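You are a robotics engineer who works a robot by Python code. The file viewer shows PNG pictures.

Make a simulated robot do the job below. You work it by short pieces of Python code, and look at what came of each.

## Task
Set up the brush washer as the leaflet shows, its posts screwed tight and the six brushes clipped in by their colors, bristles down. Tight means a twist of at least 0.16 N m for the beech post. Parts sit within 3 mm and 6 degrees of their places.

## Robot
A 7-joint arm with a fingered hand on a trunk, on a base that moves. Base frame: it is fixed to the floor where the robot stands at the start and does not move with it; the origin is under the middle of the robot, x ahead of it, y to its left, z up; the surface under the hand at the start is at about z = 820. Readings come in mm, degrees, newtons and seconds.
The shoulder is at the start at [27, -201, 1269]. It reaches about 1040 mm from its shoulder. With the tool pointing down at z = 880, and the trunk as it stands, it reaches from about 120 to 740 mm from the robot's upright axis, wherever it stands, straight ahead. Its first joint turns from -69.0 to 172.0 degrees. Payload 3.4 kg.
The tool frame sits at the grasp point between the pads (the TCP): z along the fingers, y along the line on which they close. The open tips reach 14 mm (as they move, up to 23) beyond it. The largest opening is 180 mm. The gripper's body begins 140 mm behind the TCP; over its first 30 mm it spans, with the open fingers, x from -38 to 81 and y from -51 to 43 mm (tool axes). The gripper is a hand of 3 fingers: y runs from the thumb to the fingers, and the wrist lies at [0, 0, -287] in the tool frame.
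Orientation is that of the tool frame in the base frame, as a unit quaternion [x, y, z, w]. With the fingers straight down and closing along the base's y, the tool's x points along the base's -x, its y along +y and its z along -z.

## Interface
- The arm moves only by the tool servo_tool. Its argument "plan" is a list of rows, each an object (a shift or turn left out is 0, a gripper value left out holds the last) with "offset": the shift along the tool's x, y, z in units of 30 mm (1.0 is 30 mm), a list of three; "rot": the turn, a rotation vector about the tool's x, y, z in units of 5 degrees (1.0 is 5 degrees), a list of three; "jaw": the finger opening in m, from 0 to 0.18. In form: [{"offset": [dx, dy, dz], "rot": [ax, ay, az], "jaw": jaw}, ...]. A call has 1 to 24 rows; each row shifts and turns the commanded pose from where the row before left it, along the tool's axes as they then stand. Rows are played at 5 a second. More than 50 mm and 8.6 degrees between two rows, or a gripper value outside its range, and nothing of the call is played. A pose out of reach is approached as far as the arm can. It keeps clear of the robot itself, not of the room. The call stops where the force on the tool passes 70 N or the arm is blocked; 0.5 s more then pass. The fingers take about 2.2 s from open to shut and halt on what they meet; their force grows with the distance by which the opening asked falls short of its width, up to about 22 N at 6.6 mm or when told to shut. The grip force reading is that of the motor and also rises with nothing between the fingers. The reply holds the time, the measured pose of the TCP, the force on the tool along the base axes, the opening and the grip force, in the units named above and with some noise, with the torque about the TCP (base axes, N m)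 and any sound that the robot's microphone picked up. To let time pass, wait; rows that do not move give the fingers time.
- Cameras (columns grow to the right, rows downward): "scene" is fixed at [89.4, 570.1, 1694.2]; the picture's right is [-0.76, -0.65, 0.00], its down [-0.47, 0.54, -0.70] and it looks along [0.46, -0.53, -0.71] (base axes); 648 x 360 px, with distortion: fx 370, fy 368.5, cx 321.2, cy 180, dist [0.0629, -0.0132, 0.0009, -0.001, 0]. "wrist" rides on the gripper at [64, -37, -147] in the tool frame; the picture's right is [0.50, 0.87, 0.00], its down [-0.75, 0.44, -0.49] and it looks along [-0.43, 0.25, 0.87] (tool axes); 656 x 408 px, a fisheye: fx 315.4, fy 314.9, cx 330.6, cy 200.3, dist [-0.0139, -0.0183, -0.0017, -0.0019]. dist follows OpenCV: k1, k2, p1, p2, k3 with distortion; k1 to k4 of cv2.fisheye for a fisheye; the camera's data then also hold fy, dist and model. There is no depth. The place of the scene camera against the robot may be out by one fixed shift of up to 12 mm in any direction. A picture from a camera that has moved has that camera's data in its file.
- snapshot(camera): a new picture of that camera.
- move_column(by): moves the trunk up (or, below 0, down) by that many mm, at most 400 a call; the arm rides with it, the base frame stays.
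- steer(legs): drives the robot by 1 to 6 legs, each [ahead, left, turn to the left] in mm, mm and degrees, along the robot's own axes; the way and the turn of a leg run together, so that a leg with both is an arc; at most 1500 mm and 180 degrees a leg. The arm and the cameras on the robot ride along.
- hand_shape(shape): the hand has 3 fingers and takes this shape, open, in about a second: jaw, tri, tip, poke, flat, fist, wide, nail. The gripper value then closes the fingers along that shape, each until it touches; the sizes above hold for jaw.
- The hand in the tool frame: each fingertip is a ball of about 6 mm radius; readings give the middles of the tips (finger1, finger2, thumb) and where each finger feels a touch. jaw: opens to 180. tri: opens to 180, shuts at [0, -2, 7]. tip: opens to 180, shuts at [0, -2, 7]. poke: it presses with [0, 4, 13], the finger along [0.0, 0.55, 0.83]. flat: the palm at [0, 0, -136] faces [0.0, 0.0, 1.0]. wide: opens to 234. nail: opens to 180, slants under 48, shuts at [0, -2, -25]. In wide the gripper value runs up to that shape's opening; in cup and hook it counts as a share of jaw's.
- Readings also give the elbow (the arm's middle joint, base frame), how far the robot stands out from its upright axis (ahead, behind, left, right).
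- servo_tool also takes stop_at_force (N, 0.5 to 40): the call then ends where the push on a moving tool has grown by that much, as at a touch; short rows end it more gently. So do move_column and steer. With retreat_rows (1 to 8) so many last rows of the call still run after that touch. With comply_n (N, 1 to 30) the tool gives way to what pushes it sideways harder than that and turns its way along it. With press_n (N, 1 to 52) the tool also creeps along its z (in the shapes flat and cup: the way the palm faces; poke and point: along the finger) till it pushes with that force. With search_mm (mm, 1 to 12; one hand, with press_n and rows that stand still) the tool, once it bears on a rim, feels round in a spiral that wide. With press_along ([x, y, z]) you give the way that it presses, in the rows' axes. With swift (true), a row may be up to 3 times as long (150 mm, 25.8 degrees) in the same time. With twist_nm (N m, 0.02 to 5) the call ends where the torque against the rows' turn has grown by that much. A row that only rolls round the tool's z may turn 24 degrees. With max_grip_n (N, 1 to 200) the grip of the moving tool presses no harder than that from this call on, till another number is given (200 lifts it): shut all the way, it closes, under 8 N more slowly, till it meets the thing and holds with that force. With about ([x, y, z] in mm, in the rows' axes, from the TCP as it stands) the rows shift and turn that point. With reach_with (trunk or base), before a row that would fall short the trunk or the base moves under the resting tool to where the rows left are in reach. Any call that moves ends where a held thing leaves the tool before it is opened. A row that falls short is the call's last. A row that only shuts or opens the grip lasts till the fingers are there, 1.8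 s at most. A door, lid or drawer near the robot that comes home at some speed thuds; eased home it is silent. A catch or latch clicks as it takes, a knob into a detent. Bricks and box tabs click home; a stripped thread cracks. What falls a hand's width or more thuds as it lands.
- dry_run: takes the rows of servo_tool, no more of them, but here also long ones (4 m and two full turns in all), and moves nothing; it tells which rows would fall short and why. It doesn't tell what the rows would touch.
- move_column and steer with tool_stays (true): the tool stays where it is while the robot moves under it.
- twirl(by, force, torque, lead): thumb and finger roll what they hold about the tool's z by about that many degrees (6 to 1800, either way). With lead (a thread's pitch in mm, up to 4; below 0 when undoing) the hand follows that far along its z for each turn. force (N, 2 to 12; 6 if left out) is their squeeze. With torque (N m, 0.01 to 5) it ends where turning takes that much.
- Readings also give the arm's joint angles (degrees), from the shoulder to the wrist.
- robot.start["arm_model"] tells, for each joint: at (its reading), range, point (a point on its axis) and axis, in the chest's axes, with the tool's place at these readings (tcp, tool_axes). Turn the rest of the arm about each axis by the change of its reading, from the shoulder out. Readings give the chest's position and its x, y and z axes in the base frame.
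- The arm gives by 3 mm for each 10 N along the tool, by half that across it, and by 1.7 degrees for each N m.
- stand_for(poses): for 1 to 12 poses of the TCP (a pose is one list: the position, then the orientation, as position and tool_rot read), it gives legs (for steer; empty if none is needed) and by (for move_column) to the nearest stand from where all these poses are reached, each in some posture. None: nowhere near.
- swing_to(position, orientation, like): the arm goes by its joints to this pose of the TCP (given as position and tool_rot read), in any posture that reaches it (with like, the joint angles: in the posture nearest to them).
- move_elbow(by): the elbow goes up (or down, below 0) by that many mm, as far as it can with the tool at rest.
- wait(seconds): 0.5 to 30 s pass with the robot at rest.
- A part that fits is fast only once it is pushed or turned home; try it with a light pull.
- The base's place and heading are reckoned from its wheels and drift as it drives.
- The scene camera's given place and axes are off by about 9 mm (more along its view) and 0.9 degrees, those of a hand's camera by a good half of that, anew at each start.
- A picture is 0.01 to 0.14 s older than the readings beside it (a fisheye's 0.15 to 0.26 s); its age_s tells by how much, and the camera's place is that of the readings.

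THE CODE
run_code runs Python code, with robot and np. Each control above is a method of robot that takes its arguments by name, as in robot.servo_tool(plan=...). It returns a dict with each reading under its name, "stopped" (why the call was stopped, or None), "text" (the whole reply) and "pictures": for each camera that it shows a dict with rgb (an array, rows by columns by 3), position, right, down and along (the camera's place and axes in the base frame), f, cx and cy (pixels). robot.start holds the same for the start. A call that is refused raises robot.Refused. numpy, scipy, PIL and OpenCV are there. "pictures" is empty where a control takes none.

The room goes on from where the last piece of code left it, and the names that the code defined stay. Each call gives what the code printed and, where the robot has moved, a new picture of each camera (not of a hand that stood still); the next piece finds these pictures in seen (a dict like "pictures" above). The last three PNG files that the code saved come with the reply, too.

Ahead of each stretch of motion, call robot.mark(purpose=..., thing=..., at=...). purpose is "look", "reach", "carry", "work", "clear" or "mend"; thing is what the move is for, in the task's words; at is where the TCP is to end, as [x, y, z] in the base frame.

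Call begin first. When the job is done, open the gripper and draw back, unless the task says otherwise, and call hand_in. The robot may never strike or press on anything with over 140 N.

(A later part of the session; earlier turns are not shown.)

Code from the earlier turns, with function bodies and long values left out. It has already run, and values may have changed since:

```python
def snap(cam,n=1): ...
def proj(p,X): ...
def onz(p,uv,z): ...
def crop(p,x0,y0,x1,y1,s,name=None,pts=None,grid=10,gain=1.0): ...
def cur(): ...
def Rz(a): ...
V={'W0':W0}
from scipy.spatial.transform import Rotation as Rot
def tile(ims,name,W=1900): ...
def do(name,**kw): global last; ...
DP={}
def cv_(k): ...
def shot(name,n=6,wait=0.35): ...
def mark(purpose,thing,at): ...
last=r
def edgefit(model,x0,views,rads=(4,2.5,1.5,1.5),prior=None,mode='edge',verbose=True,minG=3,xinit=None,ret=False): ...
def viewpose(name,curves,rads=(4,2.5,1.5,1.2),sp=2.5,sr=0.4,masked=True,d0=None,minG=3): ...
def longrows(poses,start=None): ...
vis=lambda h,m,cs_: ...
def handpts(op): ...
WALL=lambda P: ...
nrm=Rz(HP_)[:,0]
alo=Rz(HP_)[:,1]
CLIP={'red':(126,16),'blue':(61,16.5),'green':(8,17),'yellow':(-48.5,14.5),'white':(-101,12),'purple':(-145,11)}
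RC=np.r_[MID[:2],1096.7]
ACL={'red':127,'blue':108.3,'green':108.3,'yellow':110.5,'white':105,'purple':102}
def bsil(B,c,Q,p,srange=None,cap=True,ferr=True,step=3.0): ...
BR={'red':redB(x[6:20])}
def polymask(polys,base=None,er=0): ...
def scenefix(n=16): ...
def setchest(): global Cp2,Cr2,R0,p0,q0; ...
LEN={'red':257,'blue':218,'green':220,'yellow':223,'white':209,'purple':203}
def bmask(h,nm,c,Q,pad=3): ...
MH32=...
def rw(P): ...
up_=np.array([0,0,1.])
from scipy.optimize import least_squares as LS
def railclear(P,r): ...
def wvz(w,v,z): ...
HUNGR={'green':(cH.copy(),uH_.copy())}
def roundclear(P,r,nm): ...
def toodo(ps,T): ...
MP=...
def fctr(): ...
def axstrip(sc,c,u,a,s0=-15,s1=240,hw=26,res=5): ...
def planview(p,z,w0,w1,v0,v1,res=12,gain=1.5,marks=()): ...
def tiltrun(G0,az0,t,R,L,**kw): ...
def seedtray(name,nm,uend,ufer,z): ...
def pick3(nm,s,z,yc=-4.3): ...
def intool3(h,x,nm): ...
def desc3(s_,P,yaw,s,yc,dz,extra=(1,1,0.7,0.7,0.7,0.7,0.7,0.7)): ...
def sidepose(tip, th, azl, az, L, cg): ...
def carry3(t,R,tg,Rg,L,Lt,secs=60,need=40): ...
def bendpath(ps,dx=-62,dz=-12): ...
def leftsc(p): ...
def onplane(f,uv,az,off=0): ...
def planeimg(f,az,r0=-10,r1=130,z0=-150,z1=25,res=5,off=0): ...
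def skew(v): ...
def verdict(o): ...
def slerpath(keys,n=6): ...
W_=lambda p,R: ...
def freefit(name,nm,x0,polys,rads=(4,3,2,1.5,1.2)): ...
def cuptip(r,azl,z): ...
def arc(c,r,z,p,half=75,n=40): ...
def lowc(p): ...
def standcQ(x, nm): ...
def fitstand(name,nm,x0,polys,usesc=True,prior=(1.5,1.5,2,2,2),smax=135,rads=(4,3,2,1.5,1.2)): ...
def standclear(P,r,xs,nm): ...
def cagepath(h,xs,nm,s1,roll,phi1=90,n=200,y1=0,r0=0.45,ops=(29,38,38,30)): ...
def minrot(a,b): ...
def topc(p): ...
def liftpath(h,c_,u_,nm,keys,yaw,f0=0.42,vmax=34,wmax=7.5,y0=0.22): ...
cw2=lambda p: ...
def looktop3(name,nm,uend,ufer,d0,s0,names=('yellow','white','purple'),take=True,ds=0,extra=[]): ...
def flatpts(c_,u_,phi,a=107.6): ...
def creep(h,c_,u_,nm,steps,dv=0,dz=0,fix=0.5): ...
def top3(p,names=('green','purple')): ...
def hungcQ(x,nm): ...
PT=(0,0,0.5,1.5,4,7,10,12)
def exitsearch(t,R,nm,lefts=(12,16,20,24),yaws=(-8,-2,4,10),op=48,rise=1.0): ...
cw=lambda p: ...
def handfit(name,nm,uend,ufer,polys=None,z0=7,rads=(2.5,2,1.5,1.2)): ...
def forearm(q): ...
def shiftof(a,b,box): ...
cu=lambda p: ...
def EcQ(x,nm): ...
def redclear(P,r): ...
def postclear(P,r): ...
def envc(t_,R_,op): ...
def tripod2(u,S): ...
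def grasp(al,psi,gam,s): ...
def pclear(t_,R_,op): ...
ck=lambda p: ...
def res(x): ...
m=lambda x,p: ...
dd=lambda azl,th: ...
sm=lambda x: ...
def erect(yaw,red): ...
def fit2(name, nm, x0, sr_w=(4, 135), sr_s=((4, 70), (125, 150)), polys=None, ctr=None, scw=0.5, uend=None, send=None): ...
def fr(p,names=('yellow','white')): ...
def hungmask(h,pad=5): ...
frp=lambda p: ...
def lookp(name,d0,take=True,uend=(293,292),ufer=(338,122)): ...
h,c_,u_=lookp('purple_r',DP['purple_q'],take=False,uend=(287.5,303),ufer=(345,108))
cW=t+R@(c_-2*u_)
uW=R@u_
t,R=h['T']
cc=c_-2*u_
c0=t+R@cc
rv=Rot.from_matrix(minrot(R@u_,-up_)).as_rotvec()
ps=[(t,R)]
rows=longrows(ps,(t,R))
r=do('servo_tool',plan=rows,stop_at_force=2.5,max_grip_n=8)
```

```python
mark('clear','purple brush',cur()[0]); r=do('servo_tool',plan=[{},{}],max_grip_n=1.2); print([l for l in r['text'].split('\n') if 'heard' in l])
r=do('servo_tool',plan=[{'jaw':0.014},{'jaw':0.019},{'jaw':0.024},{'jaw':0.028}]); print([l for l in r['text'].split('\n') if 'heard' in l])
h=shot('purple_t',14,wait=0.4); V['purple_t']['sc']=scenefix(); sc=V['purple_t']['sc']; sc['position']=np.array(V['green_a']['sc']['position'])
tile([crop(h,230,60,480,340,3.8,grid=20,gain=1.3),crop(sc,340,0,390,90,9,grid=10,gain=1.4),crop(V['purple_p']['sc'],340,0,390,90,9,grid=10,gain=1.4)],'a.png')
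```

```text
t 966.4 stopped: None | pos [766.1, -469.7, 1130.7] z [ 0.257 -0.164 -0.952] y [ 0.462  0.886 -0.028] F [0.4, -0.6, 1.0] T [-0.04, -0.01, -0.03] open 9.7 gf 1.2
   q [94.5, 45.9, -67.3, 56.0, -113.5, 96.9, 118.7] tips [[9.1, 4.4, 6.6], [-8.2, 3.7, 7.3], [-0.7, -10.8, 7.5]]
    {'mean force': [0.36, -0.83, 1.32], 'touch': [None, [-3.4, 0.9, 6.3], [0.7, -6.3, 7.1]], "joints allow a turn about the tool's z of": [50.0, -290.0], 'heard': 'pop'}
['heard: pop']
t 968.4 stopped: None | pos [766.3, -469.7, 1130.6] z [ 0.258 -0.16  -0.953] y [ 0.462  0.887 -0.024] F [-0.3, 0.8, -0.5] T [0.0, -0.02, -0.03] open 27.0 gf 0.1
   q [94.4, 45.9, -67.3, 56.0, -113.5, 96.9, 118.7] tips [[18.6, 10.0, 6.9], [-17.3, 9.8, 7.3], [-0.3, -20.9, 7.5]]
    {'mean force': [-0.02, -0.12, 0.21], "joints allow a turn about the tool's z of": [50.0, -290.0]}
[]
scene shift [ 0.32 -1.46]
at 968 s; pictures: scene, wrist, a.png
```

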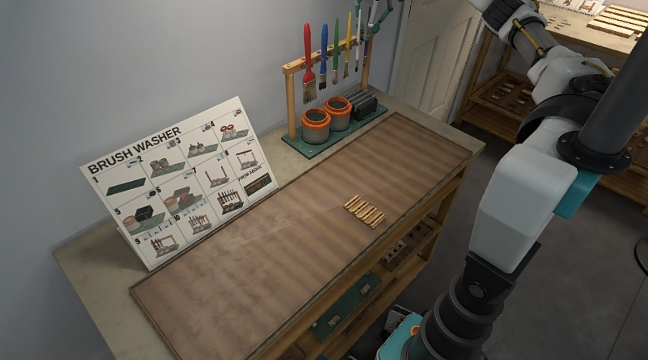

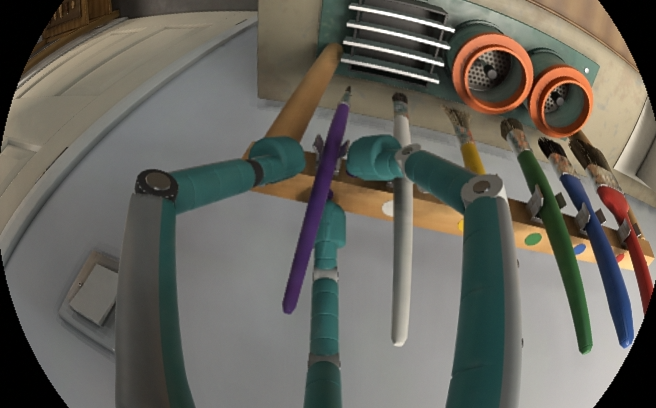

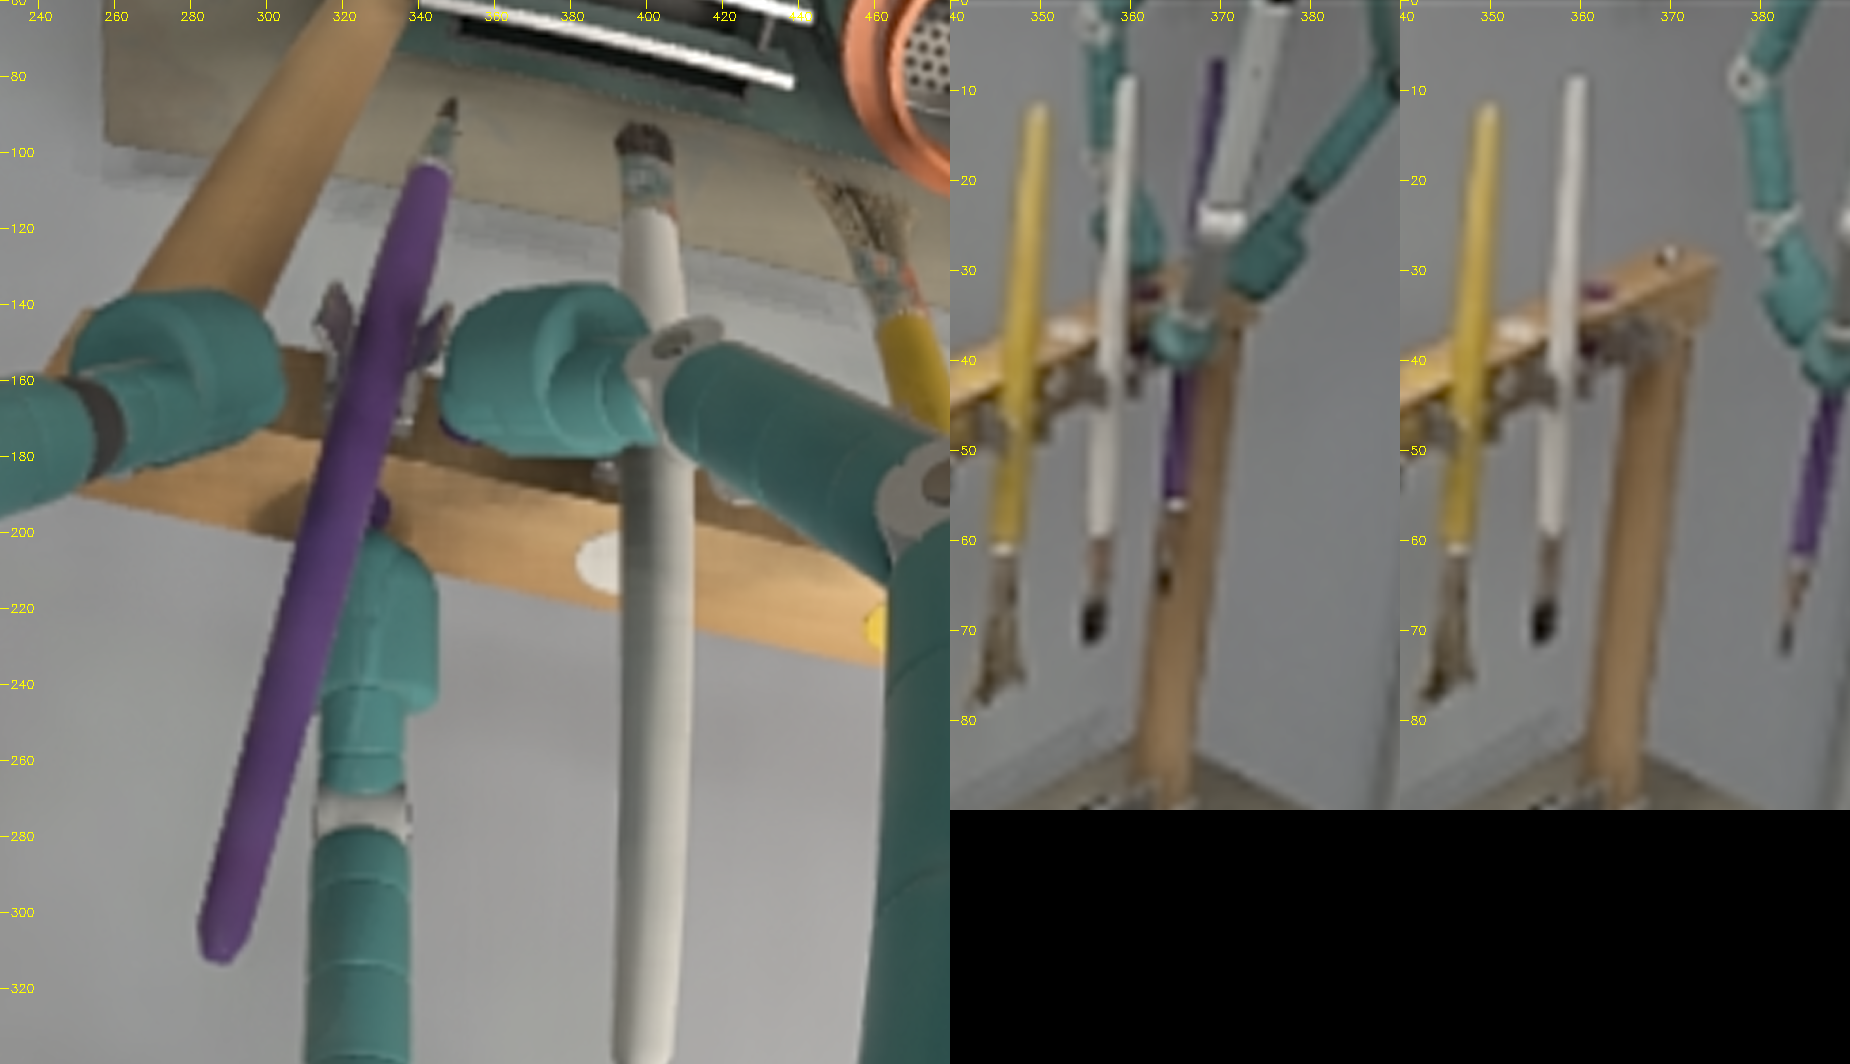

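```python
for k in V:
    rd=V[k].get('rd',{})
    if k.split('_')[0] in('red','blue') or 'heard' in rd:
        print(k,rd.get('time_s'),rd.get('heard'),rd.get('position'),rd.get('mean force',rd.get('force')),rd.get('opening'),rd.get('gripper_force'))
PURPLE_HUNG=False; t,R=h['T']; cW=wvz(23,CLIP['purple'][0],RC[2]-2); V['purple_t']['mask']=polymask(MH32+bmask(h,'purple',cW,np.stack([up_,alo,np.cross(up_,alo)],1),pad=6)+hungmask(h,3))
h=viewpose('purple_t',frp,rads=(4,3,2,1.5,1.2),sp=4,sr=0.5,minG=5,d0=DP['purple_r']); t,R=h['T']; print(rw(t))
```

```text
colA_s3 86.8 snap [767.7, -220.6, 927.3] [-0.4, 0.3, 2.2] 72.4 8.1
colB_s 101.5 snap [759.0, -325.0, 926.6] [0.7, 0.3, 3.0] 72.1 11.2
red_a 617.3 None [579.1, 160.5, 877.8] [0.4, 0.4, -0.1] 45.8 0.1
red_b 619.7 None [570.9, 164.9, 841.1] [-0.2, -0.6, 0.1] 46.4 0.0
red_g 621.3 None [571.1, 165.7, 842.3] [-0.3, -0.4, 0.7] 18.8 0.1
red_g2 621.8 None [571.1, 165.6, 842.1] [0.4, -0.25, 0.14] 16.7 7.9
red_l 623.1 None [574.3, 165.2, 871.8] [-0.1, -0.2, -0.9] 17.3 11.7
red_c 625.7 None [572.0, 164.2, 841.7] [0.2, -0.7, 0.0] 83.7 0.1
red_d 627.2 None [564.9, 64.5, 841.0] [0.4, 0.0, 0.3] 83.7 0.0
red_e 629.1 None [565.7, 61.2, 841.3] [0.08, -0.01, 0.08] 64.9 5.5
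red_f 630.2 None [565.9, 61.2, 841.3] [0.17, -0.11, 0.37] 60.4 2.1
red_h 631.6 None [565.8, 61.2, 841.1] [-0.02, -0.26, 0.06] 50.5 13.2
red_i 637.0 None [750.1, -216.1, 1032.2] [-0.3, 0.0, -0.3] 51.5 15.0
red_j 638.3 None [772.8, -221.0, 1033.2] [0.2, -0.3, -1.3] 51.6 14.8
red_k 640.2 snap [782.9, -223.4, 1031.0] [-1.6, -0.1, -2.5] 51.5 14.8
red_s 641.9 None [782.4, -222.4, 1030.5] [1.1, 0.6, 0.3] 76.8 0.0
blue_a 646.7 pop [571.8, 404.4, 861.7] [-0.6, -0.1, 0.7] 39.1 0.1
blue_b 648.7 None [567.8, 402.7, 839.9] [0.0, -0.4, -0.4] 39.1 0.1
blue_c 650.0 None [567.3, 404.6, 839.9] [-0.5, -1.1, 1.2] 39.1 0.1
blue_g 651.4 None [567.5, 405.7, 838.2] [0.35, 0.3, -0.35] 22.7 6.8
blue_i 657.7 None [752.8, -279.1, 1121.6] [-0.3, -0.2, -0.2] 22.7 6.2
blue_j 659.3 None [765.5, -277.4, 1125.1] [-1.3, -0.3, 0.3] 23.0 6.3
blue_k 660.7 None [767.3, -278.2, 1124.1] [-3.0, 2.1, -0.1] 21.4 6.7
blue_l 663.5 snap [778.0, -280.1, 1126.6] [-1.9, 0.6, -1.5] 21.8 6.7
blue_s 678.0 snap [777.8, -282.1, 1135.3] [-4.0, 0.58, 0.84] 25.4 6.7
blue_m 666.0 None [774.7, -278.0, 1136.7] [-0.9, 0.5, -0.6] 31.4 0.1
blue_n 669.1 pop [777.3, -279.1, 1132.2] [-0.04, -1.2, 0.16] 22.8 6.1
blue_o 671.4 None [777.7, -279.6, 1130.7] [-2.05, -0.77, 0.0] 26.0 6.4
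blue_p 673.0 None [779.3, -278.5, 1130.0] [-1.95, -1.08, 1.23] 24.7 6.4
blue_q 674.5 None [767.6, -278.5, 1129.6] [-0.61, -0.13, 0.15] 25.1 6.2
blue_r 676.6 None [778.0, -281.8, 1131.9] [-1.09, 0.07, 0.01] 25.0 6.7
blue_t 680.5 None [777.3, -282.3, 1135.7] [-0.18, 0.08, 0.15] 32.8 0.0
red_t 683.2 None [761.4, -210.0, 1126.6] [-0.2, -1.1, -0.1] 33.4 0.1
red_u 686.2 None [785.7, -212.7, 1127.6] [-2.9, 0.4, 0.9] 30.2 0.1
red_v 687.8 None [785.1, -214.3, 1129.5] [0.13, -0.01, 0.08] 21.7 7.9
red_w 689.1 None [783.5, -215.2, 1133.4] [0.2, -0.2, -1.9] 21.9 7.3
red_x 690.6 None [777.8, -213.6, 1139.9] [-0.12, -0.14, -0.59] 21.7 7.4
red_y 692.6 None [787.1, -215.4, 1142.8] [-0.04, 0.03, -0.26] 21.5 8.0
red_z 694.2 None [788.7, -214.0, 1140.6] [-0.48, 0.1, 0.2] 21.5 7.3
red_A 697.0 None [786.0, -213.5, 1141.0] [-0.81, -0.49, -0.23] 21.4 7.9
red_B 698.6 None [788.9, -214.4, 1141.5] [-0.6, -0.07, -0.45] 21.3 8.0
red_C 699.6 None [789.1, -214.4, 1141.3] [-0.49, -0.1, -0.32] 20.9 17.7
red_D 700.9 snap [789.9, -215.1, 1138.3] [-0.41, -0.3, 0.24] 20.4 17.9
red_E 702.8 None [788.1, -215.3, 1139.2] [-0.36, 0.2, 0.79] 37.7 0.1
green_l 723.7 snap [771.8, -330.7, 1129.9] [-3.53, -2.36, 1.29] 17.3 17.1
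green_m 725.6 pop [771.9, -329.5, 1129.3] [-0.8, -0.58, -0.01] 30.0 0.1
green_t 742.0 snap [773.0, -326.8, 1125.3] [-1.4, 0.5, 0.2] 14.7 6.7
green_v 744.5 pop, thud [773.2, -326.8, 1125.5] [-0.34, -0.03, 0.17] 34.0 0.0
yellow_s 816.9 thud [704.6, -331.6, 1024.6] [0.4, 0.1, -0.2] 9.0 4.0
yellow_t 816.9 thud [704.6, -331.6, 1024.6] [0.4, 0.1, -0.2] 9.0 4.0
yellow_B 836.9 snap [771.2, -378.9, 1128.8] [-0.4, -1.4, 0.4] 10.3 4.9
white_j 866.8 thud [681.1, -197.1, 1074.3] [-0.6, 1.0, 0.4] 11.7 0.0
white_z 906.5 snap [772.4, -429.5, 1132.9] [0.1, -1.2, 1.6] 9.2 6.9
purple_s 965.4 snap [766.4, -469.8, 1131.1] [1.2, -0.2, 0.8] 10.1 6.4
purple_t pose corr [ 0.2   0.86 -1.94  0.28 -0.5   0.02]
[  24.1 -142.  1127.8]
at 968 s; pictures: none, as the robot has not moved
```

```python
def fithung(name,nm,x0,polys,srw=((4,156),),srs=((4,45),(118,156)),prior=(2,2,3,3,3)):
    h=cv_(name); h['mask']=polymask(polys); sc=V[name]['sc']; sc['mask']=np.ones(sc['rgb'].shape[:2],np.float32); rg,dn=np.array(sc['right']),np.array(sc['down'])
    def m(x,p):
        c,Q,u=hungcQ(x,nm); c=c-u*(BR[nm]['a']-ACL[nm])
        if p is h: return sum([bsil(BR[nm],c,Q,p,srange=r_,step=2,ferr=(r_[1]>150),cap=(i==0)) for i,r_ in enumerate(srw)],[])
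        return sum([bsil(BR[nm],c+x[5]*rg+x[6]*dn,Q,p,srange=r_,step=4,ferr=False,cap=(i==0)) for i,r_ in enumerate(srs)],[])
    x=edgefit(m,np.r_[x0[:5],-2,0],[h,sc],rads=(4,3,2,1.5,1.2),prior=list(prior)+[0.7,1.5],minG=4); return x,vis(h,h['mask'],m(x,h)),np.vstack([proj(sc,q) for q in m(x,sc)])
def res(x):
    c,Q,u=hungcQ(x,'purple'); return np.r_[proj(h,(c+u*102.2)[None])[0]-(288.3,309.5),proj(h,(c-u*57.8)[None])[0]-(343.3,106),proj(h,(c-u*102.6)[None])[0]-(348.8,85.5),(x[0]-23)*0.5]
s=LS(res,[23,0,0,0,0]); print(s.x.round(1),s.fun.round(1))
xq,pts,pts2=fithung('purple_t','purple',s.x,MP[:0]+[[(245,130),(305,130),(305,190),(190,220),(150,180)],[(345,128),(420,128),(420,185),(345,185)]]); c,Q,u=hungcQ(xq,'purple')
tile([crop(h,250,70,400,330,4.2,grid=20,gain=1.3,pts=pts),crop(sc,350,0,385,75,14,grid=10,gain=1.4,pts=pts2),axstrip(sc,c,-u,102.7)],'a.png')
print('in tool',(R.T@(c-t)).round(1),(R.T@-u).round(3))
```

```text
[24.6  0.7  1.4 -0.1  1. ] [ 0.1 -0.2 -0.5  1.5  0.4 -1.1  0.8]
[24.19  0.69  2.64  0.22  0.94 -2.31  0.67] n 204 med 0.19
in tool [ 7.7 -2.5 27.5] [0.298 0.003 0.954]
at 968 s; pictures: a.png
```

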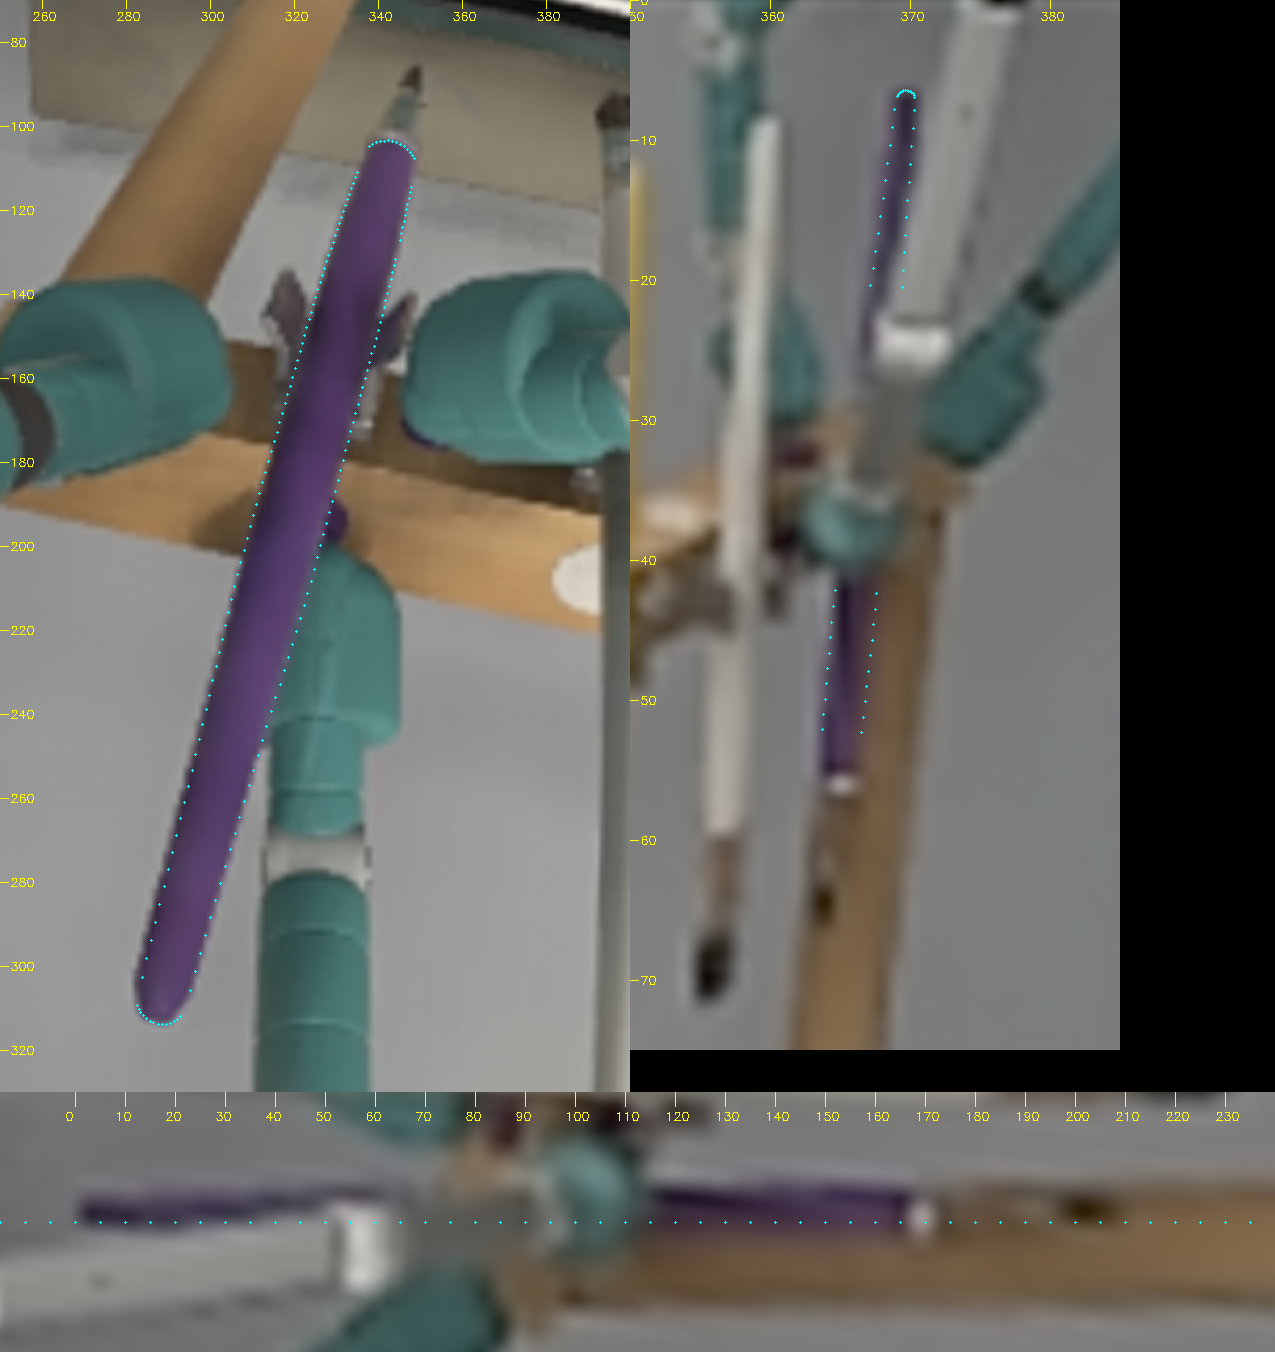

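```python
import inspect, time
from PIL import Image
p=snap('wrist',4); s=snap('scene',4)
Image.fromarray(np.clip(p['rgb'],0,255).astype(np.uint8)).resize((1312,816),Image.LANCZOS).save('w.png')
Image.fromarray(np.clip(s['rgb'],0,255).astype(np.uint8)).resize((1296,720),Image.LANCZOS).save('s.png')
print(last['text'])
```

```text
time_s: 968.4
position: [766.3, -469.7, 1130.6]
tool_rot: [0.233, 0.96, -0.048, 0.146]
force: [-0.3, 0.8, -0.5]
mean force: [-0.02, -0.12, 0.21]
wrist_torque: [0.0, -0.02, -0.03]
opening: 27.0
gripper_force: 0.1
shape: tip
fingertips: [[18.6, 10.0, 6.9], [-17.3, 9.8, 7.3], [-0.3, -20.9, 7.5]]
joint angles: [94.4, 45.9, -67.3, 56.0, -113.5, 96.9, 118.7]
elbow: [357.4, -476.8, 1295.2]
joints allow a turn about the tool's z of: [50.0, -290.0]
trunk travel left (down, up): [-374.0, 169.0]
robot x, y, heading: [73.4, 3.6, -3.9]
stands out: [777.0, 281.0, 260.0, 542.0]
chest position: [82.6, -3.3, 1268.4]
chest axes: [[0.9972, -0.069, -0.0281], [0.0691, 0.9976, 0.0052], [0.0276, -0.0072, 0.9996]]
at 968 s; pictures: w.png, s.png
```

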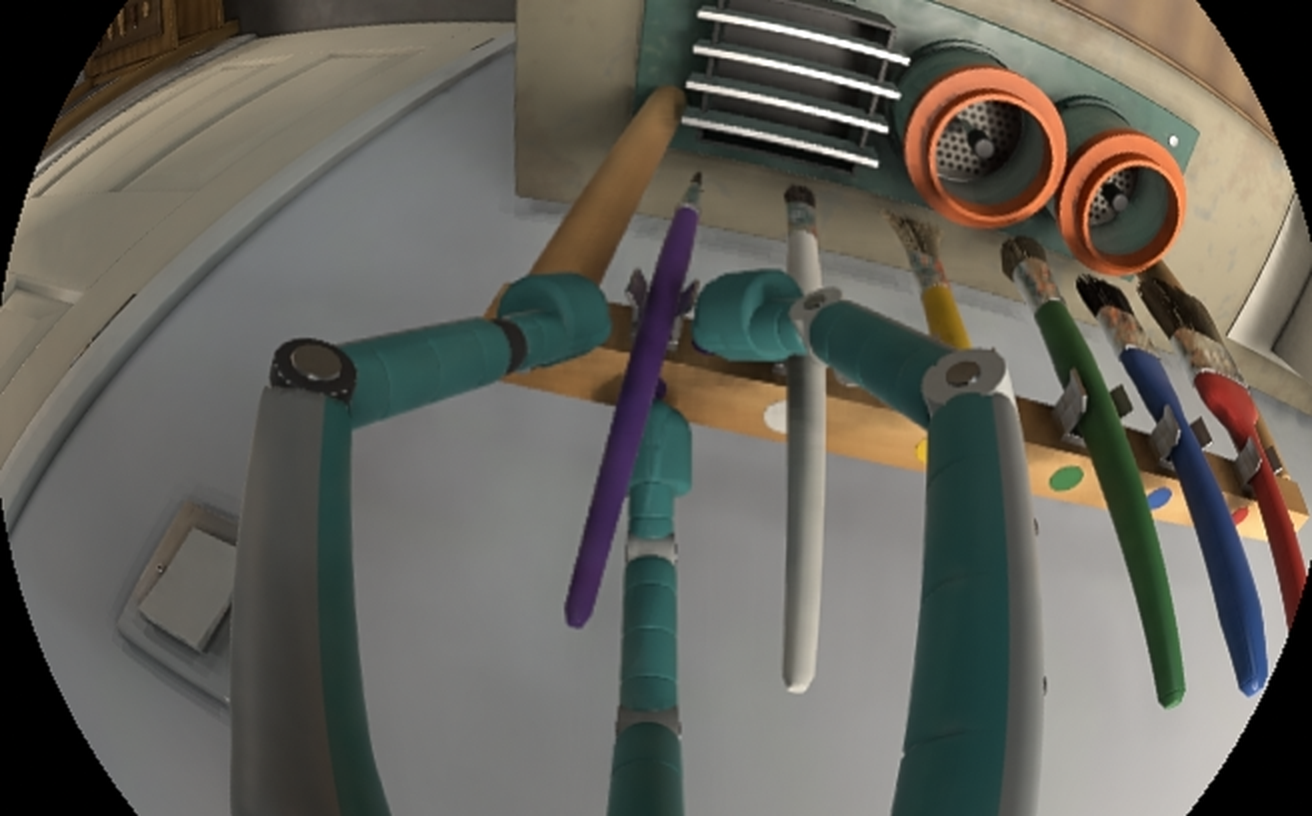

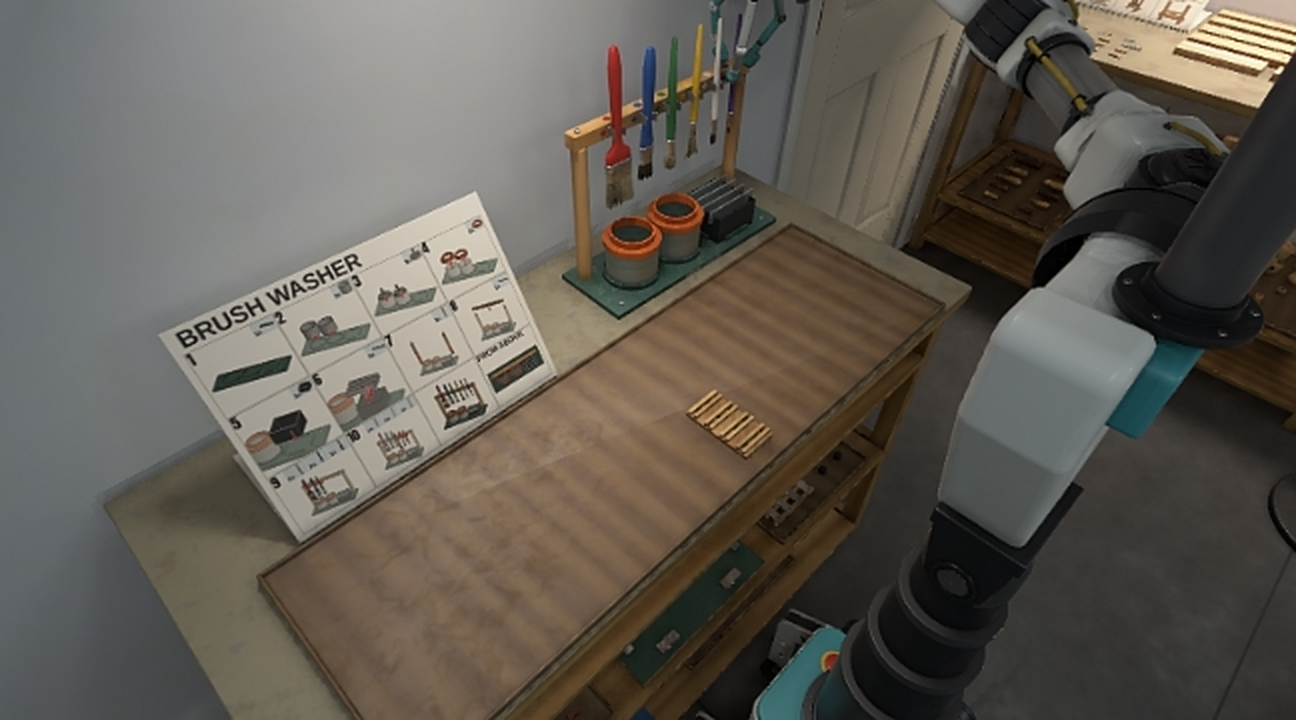

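```python
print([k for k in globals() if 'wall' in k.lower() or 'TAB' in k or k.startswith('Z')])
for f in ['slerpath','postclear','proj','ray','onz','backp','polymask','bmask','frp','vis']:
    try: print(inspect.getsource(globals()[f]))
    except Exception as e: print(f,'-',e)
print(HUNGR, xq, PT, CLIP, ACL, LEN)
print(BR['purple']['s'],BR['purple']['b'])
t,R=h['T']; print(rw(t), np.array([-nrm,alo,up_])@R)
for q in last['fingertips']: print((rw(t+R@np.array(q))-[0,CLIP['purple'][0],RC[2]]).round(1))
```

```text
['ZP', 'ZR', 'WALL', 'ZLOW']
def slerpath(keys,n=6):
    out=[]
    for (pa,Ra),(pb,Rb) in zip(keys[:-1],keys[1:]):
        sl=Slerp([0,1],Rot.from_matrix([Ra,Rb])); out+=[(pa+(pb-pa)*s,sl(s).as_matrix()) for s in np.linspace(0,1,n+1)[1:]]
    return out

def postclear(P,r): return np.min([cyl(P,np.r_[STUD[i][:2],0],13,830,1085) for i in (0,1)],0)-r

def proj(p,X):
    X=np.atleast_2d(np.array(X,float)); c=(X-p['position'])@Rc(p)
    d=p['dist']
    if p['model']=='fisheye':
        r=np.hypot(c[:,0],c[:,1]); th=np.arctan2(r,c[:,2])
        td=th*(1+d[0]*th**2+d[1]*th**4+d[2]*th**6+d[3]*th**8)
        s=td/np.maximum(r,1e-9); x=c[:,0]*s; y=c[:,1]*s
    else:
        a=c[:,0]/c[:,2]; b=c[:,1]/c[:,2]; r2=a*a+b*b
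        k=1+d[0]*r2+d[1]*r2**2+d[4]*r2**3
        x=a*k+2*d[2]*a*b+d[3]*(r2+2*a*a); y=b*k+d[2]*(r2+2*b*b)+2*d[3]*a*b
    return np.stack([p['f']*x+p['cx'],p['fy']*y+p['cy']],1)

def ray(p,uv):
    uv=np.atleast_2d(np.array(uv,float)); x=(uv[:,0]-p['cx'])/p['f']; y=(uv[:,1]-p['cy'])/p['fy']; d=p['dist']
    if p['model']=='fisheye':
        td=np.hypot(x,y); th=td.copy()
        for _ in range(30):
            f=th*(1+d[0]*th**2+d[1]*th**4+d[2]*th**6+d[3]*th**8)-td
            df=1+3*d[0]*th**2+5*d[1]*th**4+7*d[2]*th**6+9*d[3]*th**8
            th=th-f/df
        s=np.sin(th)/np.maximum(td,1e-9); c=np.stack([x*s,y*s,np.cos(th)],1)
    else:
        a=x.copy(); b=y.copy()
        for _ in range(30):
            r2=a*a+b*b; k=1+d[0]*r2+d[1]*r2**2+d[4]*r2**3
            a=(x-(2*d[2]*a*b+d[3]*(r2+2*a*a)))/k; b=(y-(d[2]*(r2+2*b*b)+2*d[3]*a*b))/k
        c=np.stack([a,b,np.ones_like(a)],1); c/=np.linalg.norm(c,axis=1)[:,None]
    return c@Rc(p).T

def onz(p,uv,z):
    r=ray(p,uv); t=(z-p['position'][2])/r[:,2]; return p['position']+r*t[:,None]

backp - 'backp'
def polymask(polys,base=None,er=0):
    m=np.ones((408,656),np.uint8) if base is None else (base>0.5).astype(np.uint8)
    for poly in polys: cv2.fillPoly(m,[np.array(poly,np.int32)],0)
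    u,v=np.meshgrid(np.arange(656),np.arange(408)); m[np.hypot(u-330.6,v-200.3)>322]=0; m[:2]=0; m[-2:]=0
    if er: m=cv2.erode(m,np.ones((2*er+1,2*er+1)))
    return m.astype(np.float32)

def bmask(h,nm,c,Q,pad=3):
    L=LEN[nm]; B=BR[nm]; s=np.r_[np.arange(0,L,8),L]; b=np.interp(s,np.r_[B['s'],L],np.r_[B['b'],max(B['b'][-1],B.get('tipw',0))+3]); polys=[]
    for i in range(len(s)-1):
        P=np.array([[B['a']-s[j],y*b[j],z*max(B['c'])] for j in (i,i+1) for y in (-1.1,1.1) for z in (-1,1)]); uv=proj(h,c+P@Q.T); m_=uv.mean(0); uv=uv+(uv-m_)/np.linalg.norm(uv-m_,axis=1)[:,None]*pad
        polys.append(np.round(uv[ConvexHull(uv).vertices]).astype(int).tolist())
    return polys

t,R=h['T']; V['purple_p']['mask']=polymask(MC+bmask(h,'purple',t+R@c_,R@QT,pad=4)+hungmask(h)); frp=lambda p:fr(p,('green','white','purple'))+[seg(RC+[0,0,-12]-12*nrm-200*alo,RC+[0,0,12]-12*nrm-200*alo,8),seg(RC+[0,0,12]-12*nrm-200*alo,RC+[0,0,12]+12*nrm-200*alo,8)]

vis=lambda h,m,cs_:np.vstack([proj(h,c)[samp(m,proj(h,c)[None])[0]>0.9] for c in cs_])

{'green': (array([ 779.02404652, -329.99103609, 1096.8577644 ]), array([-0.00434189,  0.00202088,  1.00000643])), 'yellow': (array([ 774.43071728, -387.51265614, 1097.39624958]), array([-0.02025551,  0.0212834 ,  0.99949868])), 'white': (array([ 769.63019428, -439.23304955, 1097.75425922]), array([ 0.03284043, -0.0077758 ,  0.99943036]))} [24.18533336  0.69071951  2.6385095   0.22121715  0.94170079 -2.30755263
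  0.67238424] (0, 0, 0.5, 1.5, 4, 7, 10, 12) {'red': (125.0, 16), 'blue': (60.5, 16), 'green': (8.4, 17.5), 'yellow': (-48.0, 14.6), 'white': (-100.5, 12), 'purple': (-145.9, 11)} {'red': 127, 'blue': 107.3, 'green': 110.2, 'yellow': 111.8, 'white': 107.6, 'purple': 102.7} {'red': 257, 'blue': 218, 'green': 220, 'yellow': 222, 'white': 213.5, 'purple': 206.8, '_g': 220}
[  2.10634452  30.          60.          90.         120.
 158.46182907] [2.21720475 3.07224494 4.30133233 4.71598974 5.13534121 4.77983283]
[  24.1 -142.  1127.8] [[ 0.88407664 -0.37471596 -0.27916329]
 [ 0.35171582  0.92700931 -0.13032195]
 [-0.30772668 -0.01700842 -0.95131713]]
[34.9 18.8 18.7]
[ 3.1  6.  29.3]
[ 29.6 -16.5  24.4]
at 968 s; pictures: none, as the robot has not moved
```

```python
print('WALL',WALL)
for n_,(c,u) in HUNGR.items(): print(n_,(rw(c)-[0,CLIP[n_][0],RC[2]]).round(1),BR[n_]['b'].round(1),np.round(BR[n_]['c'],1))
cP,QP,uP=hungcQ(xq,'purple'); HUNGR['purple']=(cP-uP*1.5,uP); PURPLE_HUNG=True
print('table back edge',[rw(q) for q in onz(h,[(262,98),(300,102)],808)])
t0,R0=h['T']
def e_(az): return np.array([np.cos(np.radians(az)),np.sin(np.radians(az)),0])
def pushpose(rho,op,w,dv,dz,sl=0,side=0):
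    R=Rot.from_rotvec(nrm*np.radians(side)).as_matrix()@Rot.from_rotvec(-alo*np.radians(sl)).as_matrix()@R0@Rz(-rho)
    tip=e_(30)*(op/2+7)+[0,0,7]
    return wvz(w,CLIP['purple'][0]+dv,RC[2]+dz)-R@tip,R
def clr2(t_,R_,op):
    H=handpts(op); P=t_+H[:,:3]@R_.T; r=H[:,3]; rc=railclear(P,r); pu=roundclear(P,r,'purple')
    return {k:round(float(v),1) for k,v in dict(rail23=rc[23:].min(),rail1=rc[:23].min(),white=roundclear(P,r,'white').min(),pur23=pu[23:].min(),pur1=pu[:23].min(),post=postclear(P,r).min(),minw=(-(P-RC)@nrm-r).min()).items()}
for sl in (0,6):
  for rho in (30,40,50,60):
    for op in (50,60,70,80):
        t_,R_=pushpose(rho,op,33,0,1,sl); print(sl,rho,op,clr2(t_,R_,op),[(rw(t_+R_@(e_(a)*(op/2+7)+[0,0,7]))-[0,CLIP['purple'][0],RC[2]]).round(0).tolist() for a in (150,270)])
```

```text
WALL <function <lambda> at 0x7f461f1a1f80>
green [24.1  0.9  0.2] [4.3 5.3 6.5 7.6 7.7 7.1] [4.3 5.3 6.5 7.6 7.7 7.1]
yellow [23.  -0.4  0.7] [3.1 4.3 5.3 6.1 6.4 5.9] [3.1 4.3 5.3 6.1 6.4 5.9]
white [22.7  0.1  1.1] [2.9 3.9 4.7 5.5 5.9 5.2] [2.9 3.9 4.7 5.5 5.9 5.2]
table back edge [array([-107.2, -295.4,  808. ]), array([-103.5, -230.6,  808. ])]
0 30 50 {'rail23': -6.2, 'rail1': -7.9, 'white': 14.2, 'pur23': 30.3, 'pur1': -2.9, 'post': 17.5, 'minw': -38.9} [[-20.0, 9.0, 15.0], [1.0, -43.0, 16.0]]
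0 30 60 {'rail23': -3.7, 'rail1': -7.9, 'white': 19.3, 'pur23': 33.1, 'pur1': -2.9, 'post': 20.1, 'minw': -47.2} [[-28.0, 10.0, 18.0], [-4.0, -49.0, 19.0]]
0 30 70 {'rail23': 1.2, 'rail1': -7.9, 'white': 24.4, 'pur23': 36.1, 'pur1': -2.9, 'post': 24.3, 'minw': -55.4} [[-36.0, 12.0, 20.0], [-9.0, -56.0, 21.0]]
0 30 80 {'rail23': 7.6, 'rail1': -7.9, 'white': 28.4, 'pur23': 39.5, 'pur1': -2.9, 'post': 29.8, 'minw': -63.7} [[-45.0, 13.0, 22.0], [-14.0, -62.0, 23.0]]
0 40 50 {'rail23': -4.8, 'rail1': -7.9, 'white': 6.7, 'pur23': 30.8, 'pur1': -3.0, 'post': 18.9, 'minw': -35.4} [[-18.0, 18.0, 14.0], [-6.0, -36.0, 17.0]]
0 40 60 {'rail23': -2.2, 'rail1': -7.9, 'white': 11.8, 'pur23': 33.5, 'pur1': -3.0, 'post': 21.6, 'minw': -43.4} [[-26.0, 21.0, 15.0], [-12.0, -42.0, 20.0]]
0 40 70 {'rail23': 2.5, 'rail1': -7.9, 'white': 17.1, 'pur23': 36.5, 'pur1': -3.0, 'post': 25.7, 'minw': -51.3} [[-34.0, 24.0, 17.0], [-18.0, -47.0, 22.0]]
0 40 80 {'rail23': 8.8, 'rail1': -7.9, 'white': 22.4, 'pur23': 39.9, 'pur1': -3.0, 'post': 31.2, 'minw': -59.3} [[-42.0, 27.0, 19.0], [-24.0, -53.0, 25.0]]
0 50 50 {'rail23': -6.4, 'rail1': -8.0, 'white': 2.7, 'pur23': 25.9, 'pur1': -3.0, 'post': 19.8, 'minw': -30.1} [[-14.0, 27.0, 11.0], [-12.0, -28.0, 18.0]]
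0 50 60 {'rail23': 1.1, 'rail1': -8.0, 'white': 7.4, 'pur23': 29.4, 'pur1': -3.0, 'post': 23.4, 'minw': -37.5} [[-22.0, 31.0, 13.0], [-19.0, -32.0, 21.0]]
0 50 70 {'rail23': 8.6, 'rail1': -8.0, 'white': 12.5, 'pur23': 32.9, 'pur1': -3.0, 'post': 28.1, 'minw': -44.9} [[-29.0, 35.0, 14.0], [-26.0, -37.0, 23.0]]
0 50 80 {'rail23': 16.1, 'rail1': -8.0, 'white': 17.7, 'pur23': 36.6, 'pur1': -3.0, 'post': 31.8, 'minw': -52.3} [[-37.0, 39.0, 16.0], [-33.0, -41.0, 26.0]]
0 60 50 {'rail23': -12.3, 'rail1': -8.0, 'white': 5.0, 'pur23': 22.6, 'pur1': -3.0, 'post': 22.0, 'minw': -32.5} [[-10.0, 35.0, 9.0], [-16.0, -20.0, 18.0]]
0 60 60 {'rail23': -5.7, 'rail1': -8.0, 'white': 8.3, 'pur23': 26.5, 'pur1': -3.0, 'post': 26.4, 'minw': -40.1} [[-16.0, 40.0, 10.0], [-24.0, -22.0, 21.0]]
0 60 70 {'rail23': 1.0, 'rail1': -8.0, 'white': 12.4, 'pur23': 30.7, 'pur1': -3.0, 'post': 31.1, 'minw': -47.8} [[-23.0, 46.0, 11.0], [-31.0, -26.0, 23.0]]
0 60 80 {'rail23': 7.6, 'rail1': -8.0, 'white': 16.3, 'pur23': 34.9, 'pur1': -3.0, 'post': 31.1, 'minw': -55.4} [[-29.0, 51.0, 12.0], [-39.0, -29.0, 26.0]]
6 30 50 {'rail23': -2.9, 'rail1': -7.8, 'white': 6.9, 'pur23': 26.2, 'pur1': -2.9, 'post': 20.8, 'minw': -35.6} [[-18.0, 9.0, 21.0], [3.0, -43.0, 20.0]]
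6 30 60 {'rail23': 0.1, 'rail1': -7.8, 'white': 12.0, 'pur23': 28.3, 'pur1': -2.9, 'post': 23.9, 'minw': -43.6} [[-26.0, 10.0, 24.0], [-2.0, -49.0, 22.0]]
6 30 70 {'rail23': 4.8, 'rail1': -7.8, 'white': 17.3, 'pur23': 31.1, 'pur1': -2.9, 'post': 28.2, 'minw': -51.6} [[-34.0, 12.0, 27.0], [-7.0, -56.0, 25.0]]
6 30 80 {'rail23': 11.0, 'rail1': -7.8, 'white': 22.7, 'pur23': 34.3, 'pur1': -2.9, 'post': 32.7, 'minw': -59.5} [[-42.0, 13.0, 30.0], [-12.0, -62.0, 28.0]]
6 40 50 {'rail23': -0.7, 'rail1': -7.9, 'white': -1.4, 'pur23': 31.9, 'pur1': -2.9, 'post': 23.0, 'minw': -32.4} [[-16.0, 18.0, 19.0], [-4.0, -36.0, 21.0]]
6 40 60 {'rail23': 2.5, 'rail1': -7.9, 'white': 3.9, 'pur23': 33.9, 'pur1': -2.9, 'post': 26.2, 'minw': -40.1} [[-24.0, 21.0, 22.0], [-10.0, -42.0, 24.0]]
6 40 70 {'rail23': 6.3, 'rail1': -7.9, 'white': 9.5, 'pur23': 36.4, 'pur1': -2.9, 'post': 30.3, 'minw': -47.8} [[-32.0, 24.0, 24.0], [-16.0, -47.0, 28.0]]
6 40 80 {'rail23': 11.9, 'rail1': -7.9, 'white': 15.1, 'pur23': 39.0, 'pur1': -2.9, 'post': 32.1, 'minw': -55.5} [[-39.0, 27.0, 27.0], [-21.0, -53.0, 31.0]]
6 50 50 {'rail23': -5.4, 'rail1': -7.9, 'white': -1.5, 'pur23': 25.2, 'pur1': -3.0, 'post': 24.5, 'minw': -28.1} [[-13.0, 27.0, 16.0], [-10.0, -28.0, 22.0]]
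6 50 60 {'rail23': 1.6, 'rail1': -7.9, 'white': 2.2, 'pur23': 27.4, 'pur1': -3.0, 'post': 28.3, 'minw': -35.3} [[-20.0, 31.0, 18.0], [-16.0, -32.0, 26.0]]
6 50 70 {'rail23': 9.0, 'rail1': -7.9, 'white': 6.8, 'pur23': 30.2, 'pur1': -3.0, 'post': 31.5, 'minw': -42.5} [[-28.0, 35.0, 21.0], [-23.0, -37.0, 29.0]]
6 50 80 {'rail23': 16.5, 'rail1': -7.9, 'white': 11.0, 'pur23': 33.5, 'pur1': -3.0, 'post': 31.5, 'minw': -49.7} [[-35.0, 39.0, 23.0], [-30.0, -41.0, 33.0]]
6 60 50 {'rail23': -10.3, 'rail1': -7.9, 'white': 7.2, 'pur23': 19.2, 'pur1': -3.0, 'post': 26.6, 'minw': -29.2} [[-8.0, 35.0, 13.0], [-14.0, -20.0, 23.0]]
6 60 60 {'rail23': -5.8, 'rail1': -7.9, 'white': 7.8, 'pur23': 22.6, 'pur1': -3.0, 'post': 30.8, 'minw': -36.5} [[-15.0, 40.0, 15.0], [-21.0, -22.0, 26.0]]
6 60 70 {'rail23': 0.8, 'rail1': -7.9, 'white': 9.8, 'pur23': 25.9, 'pur1': -3.0, 'post': 30.8, 'minw': -43.9} [[-21.0, 46.0, 17.0], [-29.0, -26.0, 30.0]]
6 60 80 {'rail23': 7.5, 'rail1': -7.9, 'white': 12.8, 'pur23': 29.7, 'pur1': -3.0, 'post': 30.8, 'minw': -51.2} [[-28.0, 51.0, 19.0], [-36.0, -29.0, 33.0]]
at 968 s; pictures: none, as the robot has not moved
```

```python
def clr3(t_,R_,op):
    d=clr2(t_,R_,op); H=handpts(op); P=t_+H[:,:3]@R_.T; d['yel']=round(float(roundclear(P,H[:,3],'yellow').min()),1); return d
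KP=[(7,33,38,18,20),(14.5,41,41,14,19.5),(22,50,44,9,18),(29.5,59,46,5,15.5),(37,68,46,2,12),(44,74,45,0.5,8),(49,76,43.5,0,4),(50,76,42,0,1.5)]
ps=[pushpose(*k) for k in KP]; ops=[27]+[k[1] for k in KP]
path=[(t0,R0)]+slerpath([(t0,R0)]+ps,2)
for i,(t_,R_) in enumerate(path):
    o=[np.interp(i/2+d,range(len(ops)),ops) for d in (-1.2,0,1.2)]; C=[clr3(t_,R_,q) for q in o]
    print(i/2,{k:min(c[k] for c in C) for k in C[0]})
rows=longrows(ps,(t0,R0))
for r_,k in zip(rows,KP): r_['jaw']=k[1]/1000
print([(round(np.linalg.norm(r_['offset'])*30,1),round(np.linalg.norm(r_['rot'])*5,1)) for r_ in rows])
tE,RE=pushpose(50,76,32,0,1.5)
print(robot.dry_run(plan=rows+longrows([(tE,RE),(tE-nrm*12+up_*15,RE),(tE-nrm*22+up_*125,RE)],ps[-1]))['text'])
```

```text
0.0 {'rail23': 7.9, 'rail1': 0.7, 'white': 8.5, 'pur23': 6.4, 'pur1': 8.7, 'post': 31.9, 'minw': -30.9, 'yel': 50.3}
0.5 {'rail23': 8.7, 'rail1': 2.5, 'white': 10.7, 'pur23': 7.1, 'pur1': 8.1, 'post': 32.4, 'minw': -31.0, 'yel': 52.1}
1.0 {'rail23': 9.6, 'rail1': 3.8, 'white': 13.2, 'pur23': 7.8, 'pur1': 7.4, 'post': 33.1, 'minw': -30.9, 'yel': 54.2}
1.5 {'rail23': 9.9, 'rail1': 3.2, 'white': 16.0, 'pur23': 10.7, 'pur1': 6.0, 'post': 32.7, 'minw': -31.6, 'yel': 57.6}
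2.0 {'rail23': 10.3, 'rail1': 3.2, 'white': 18.1, 'pur23': 13.7, 'pur1': 5.2, 'post': 32.6, 'minw': -32.1, 'yel': 61.3}
2.5 {'rail23': 10.0, 'rail1': 3.2, 'white': 17.5, 'pur23': 16.0, 'pur1': 4.7, 'post': 32.4, 'minw': -32.5, 'yel': 60.7}
3.0 {'rail23': 9.6, 'rail1': 3.7, 'white': 16.7, 'pur23': 18.3, 'pur1': 4.8, 'post': 32.6, 'minw': -33.9, 'yel': 59.4}
3.5 {'rail23': 9.1, 'rail1': 3.5, 'white': 15.5, 'pur23': 21.4, 'pur1': 5.0, 'post': 32.7, 'minw': -35.9, 'yel': 57.1}
4.0 {'rail23': 8.7, 'rail1': 3.6, 'white': 14.3, 'pur23': 24.5, 'pur1': 5.6, 'post': 33.1, 'minw': -37.4, 'yel': 54.9}
4.5 {'rail23': 7.8, 'rail1': 2.7, 'white': 13.4, 'pur23': 28.6, 'pur1': 5.3, 'post': 33.0, 'minw': -39.2, 'yel': 52.1}
5.0 {'rail23': 7.3, 'rail1': 2.0, 'white': 12.9, 'pur23': 32.6, 'pur1': 5.2, 'post': 32.9, 'minw': -40.4, 'yel': 49.4}
5.5 {'rail23': 6.5, 'rail1': 1.6, 'white': 11.9, 'pur23': 36.7, 'pur1': 5.3, 'post': 32.3, 'minw': -40.7, 'yel': 45.8}
6.0 {'rail23': 5.8, 'rail1': 0.8, 'white': 10.9, 'pur23': 37.3, 'pur1': 5.4, 'post': 31.7, 'minw': -40.7, 'yel': 42.5}
6.5 {'rail23': 4.9, 'rail1': 0.9, 'white': 10.3, 'pur23': 35.3, 'pur1': 5.9, 'post': 30.7, 'minw': -40.2, 'yel': 39.6}
7.0 {'rail23': 4.0, 'rail1': 1.0, 'white': 10.1, 'pur23': 33.5, 'pur1': 6.0, 'post': 30.0, 'minw': -39.6, 'yel': 36.6}
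7.5 {'rail23': 4.2, 'rail1': 1.1, 'white': 9.6, 'pur23': 32.7, 'pur1': 6.1, 'post': 29.3, 'minw': -40.0, 'yel': 36.2}
8.0 {'rail23': 4.4, 'rail1': 0.8, 'white': 9.2, 'pur23': 32.0, 'pur1': 5.8, 'post': 28.6, 'minw': -40.4, 'yel': 35.8}
[(np.float64(2.6), np.float64(7.0)), (np.float64(4.6), np.float64(7.5)), (np.float64(4.9), np.float64(7.5)), (np.float64(4.4), np.float64(7.5)), (np.float64(6.2), np.float64(7.5)), (np.float64(6.7), np.float64(7.0)), (np.float64(6.0), np.float64(5.0)), (np.float64(3.1), np.float64(1.0))]
every row is in reach
fingertips at the last pose, as now bent (base frame): [[760.0, -474.0, 1232.0], [791.0, -460.0, 1238.0], [787.0, -495.0, 1242.0]]
at 968 s; pictures: scene, wrist
```

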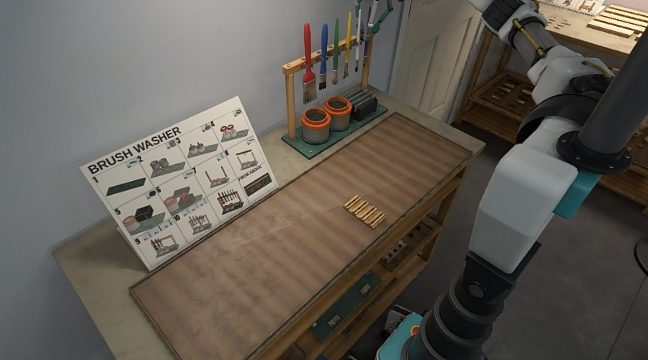

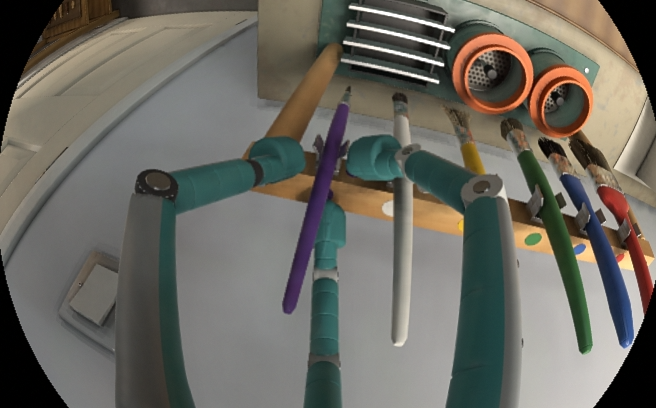

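```python
KP=[(7,34,38,18,20.5),(14.5,43,41.5,14,20),(22,53,44,9,18.5),(29.5,63,45.5,5,16),(37,73,45,2,12.5),(44,80,44,0.5,8.5),(49,83,42.5,0,4.5),(50,83,41,0,1.5)]
ps=[pushpose(*k) for k in KP]; ops=[27]+[k[1] for k in KP]
path=[(t0,R0)]+slerpath([(t0,R0)]+ps,2); mn={}
for i,(t_,R_) in enumerate(path):
    for d in (-1.2,0,1.2):
        for k,v in clr3(t_,R_,np.interp(i/2+d,range(len(ops)),ops)).items(): mn[k]=min(mn.get(k,99),v)
print(mn)
rows=longrows(ps,(t0,R0))
for r_,k in zip(rows,KP): r_['jaw']=k[1]/1000
mark('mend','purple brush',toodo(ps,(t0,R0))[-1][0])
r=do('servo_tool',plan=rows,stop_at_force=3,max_grip_n=200)
shot('purple_u',14,wait=0.4); V['purple_u']['sc']=scenefix(); V['purple_u']['sc']['position']=np.array(V['green_a']['sc']['position'])
DP['purple_u']=DP['purple_t'].copy(); h=cv_('purple_u')
tile([crop(h,130,40,620,380,2.4,grid=20,gain=1.2,pts=np.vstack([proj(h,c) for c in frp(h)])),crop(V['purple_u']['sc'],335,0,405,90,8,grid=10,gain=1.4)],'a.png')
```

```text
{'rail23': 7.9, 'rail1': -0.7, 'white': 8.4, 'pur23': 6.4, 'pur1': 3.6, 'post': 31.9, 'minw': -46.7, 'yel': 38.2}
t 970.7 stopped: None | pos [795.8, -477.3, 1121.5] z [ 0.264 -0.163 -0.951] y [-0.349  0.903 -0.252] F [-0.2, -0.3, 0.4] T [-0.02, 0.0, -0.05] open 82.2 gf 0.0
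   q [96.0, 42.1, -70.5, 47.3, -112.9, 92.9, 65.2] tips [[41.1, 24.0, 7.0], [-41.0, 24.3, 7.0], [0.3, -46.8, 7.6]]
    {"joints allow a turn about the tool's z of": [110.0, -230.0]}
scene shift [ 0.34 -1.46]
at 971 s; pictures: scene, wrist, a.png
```

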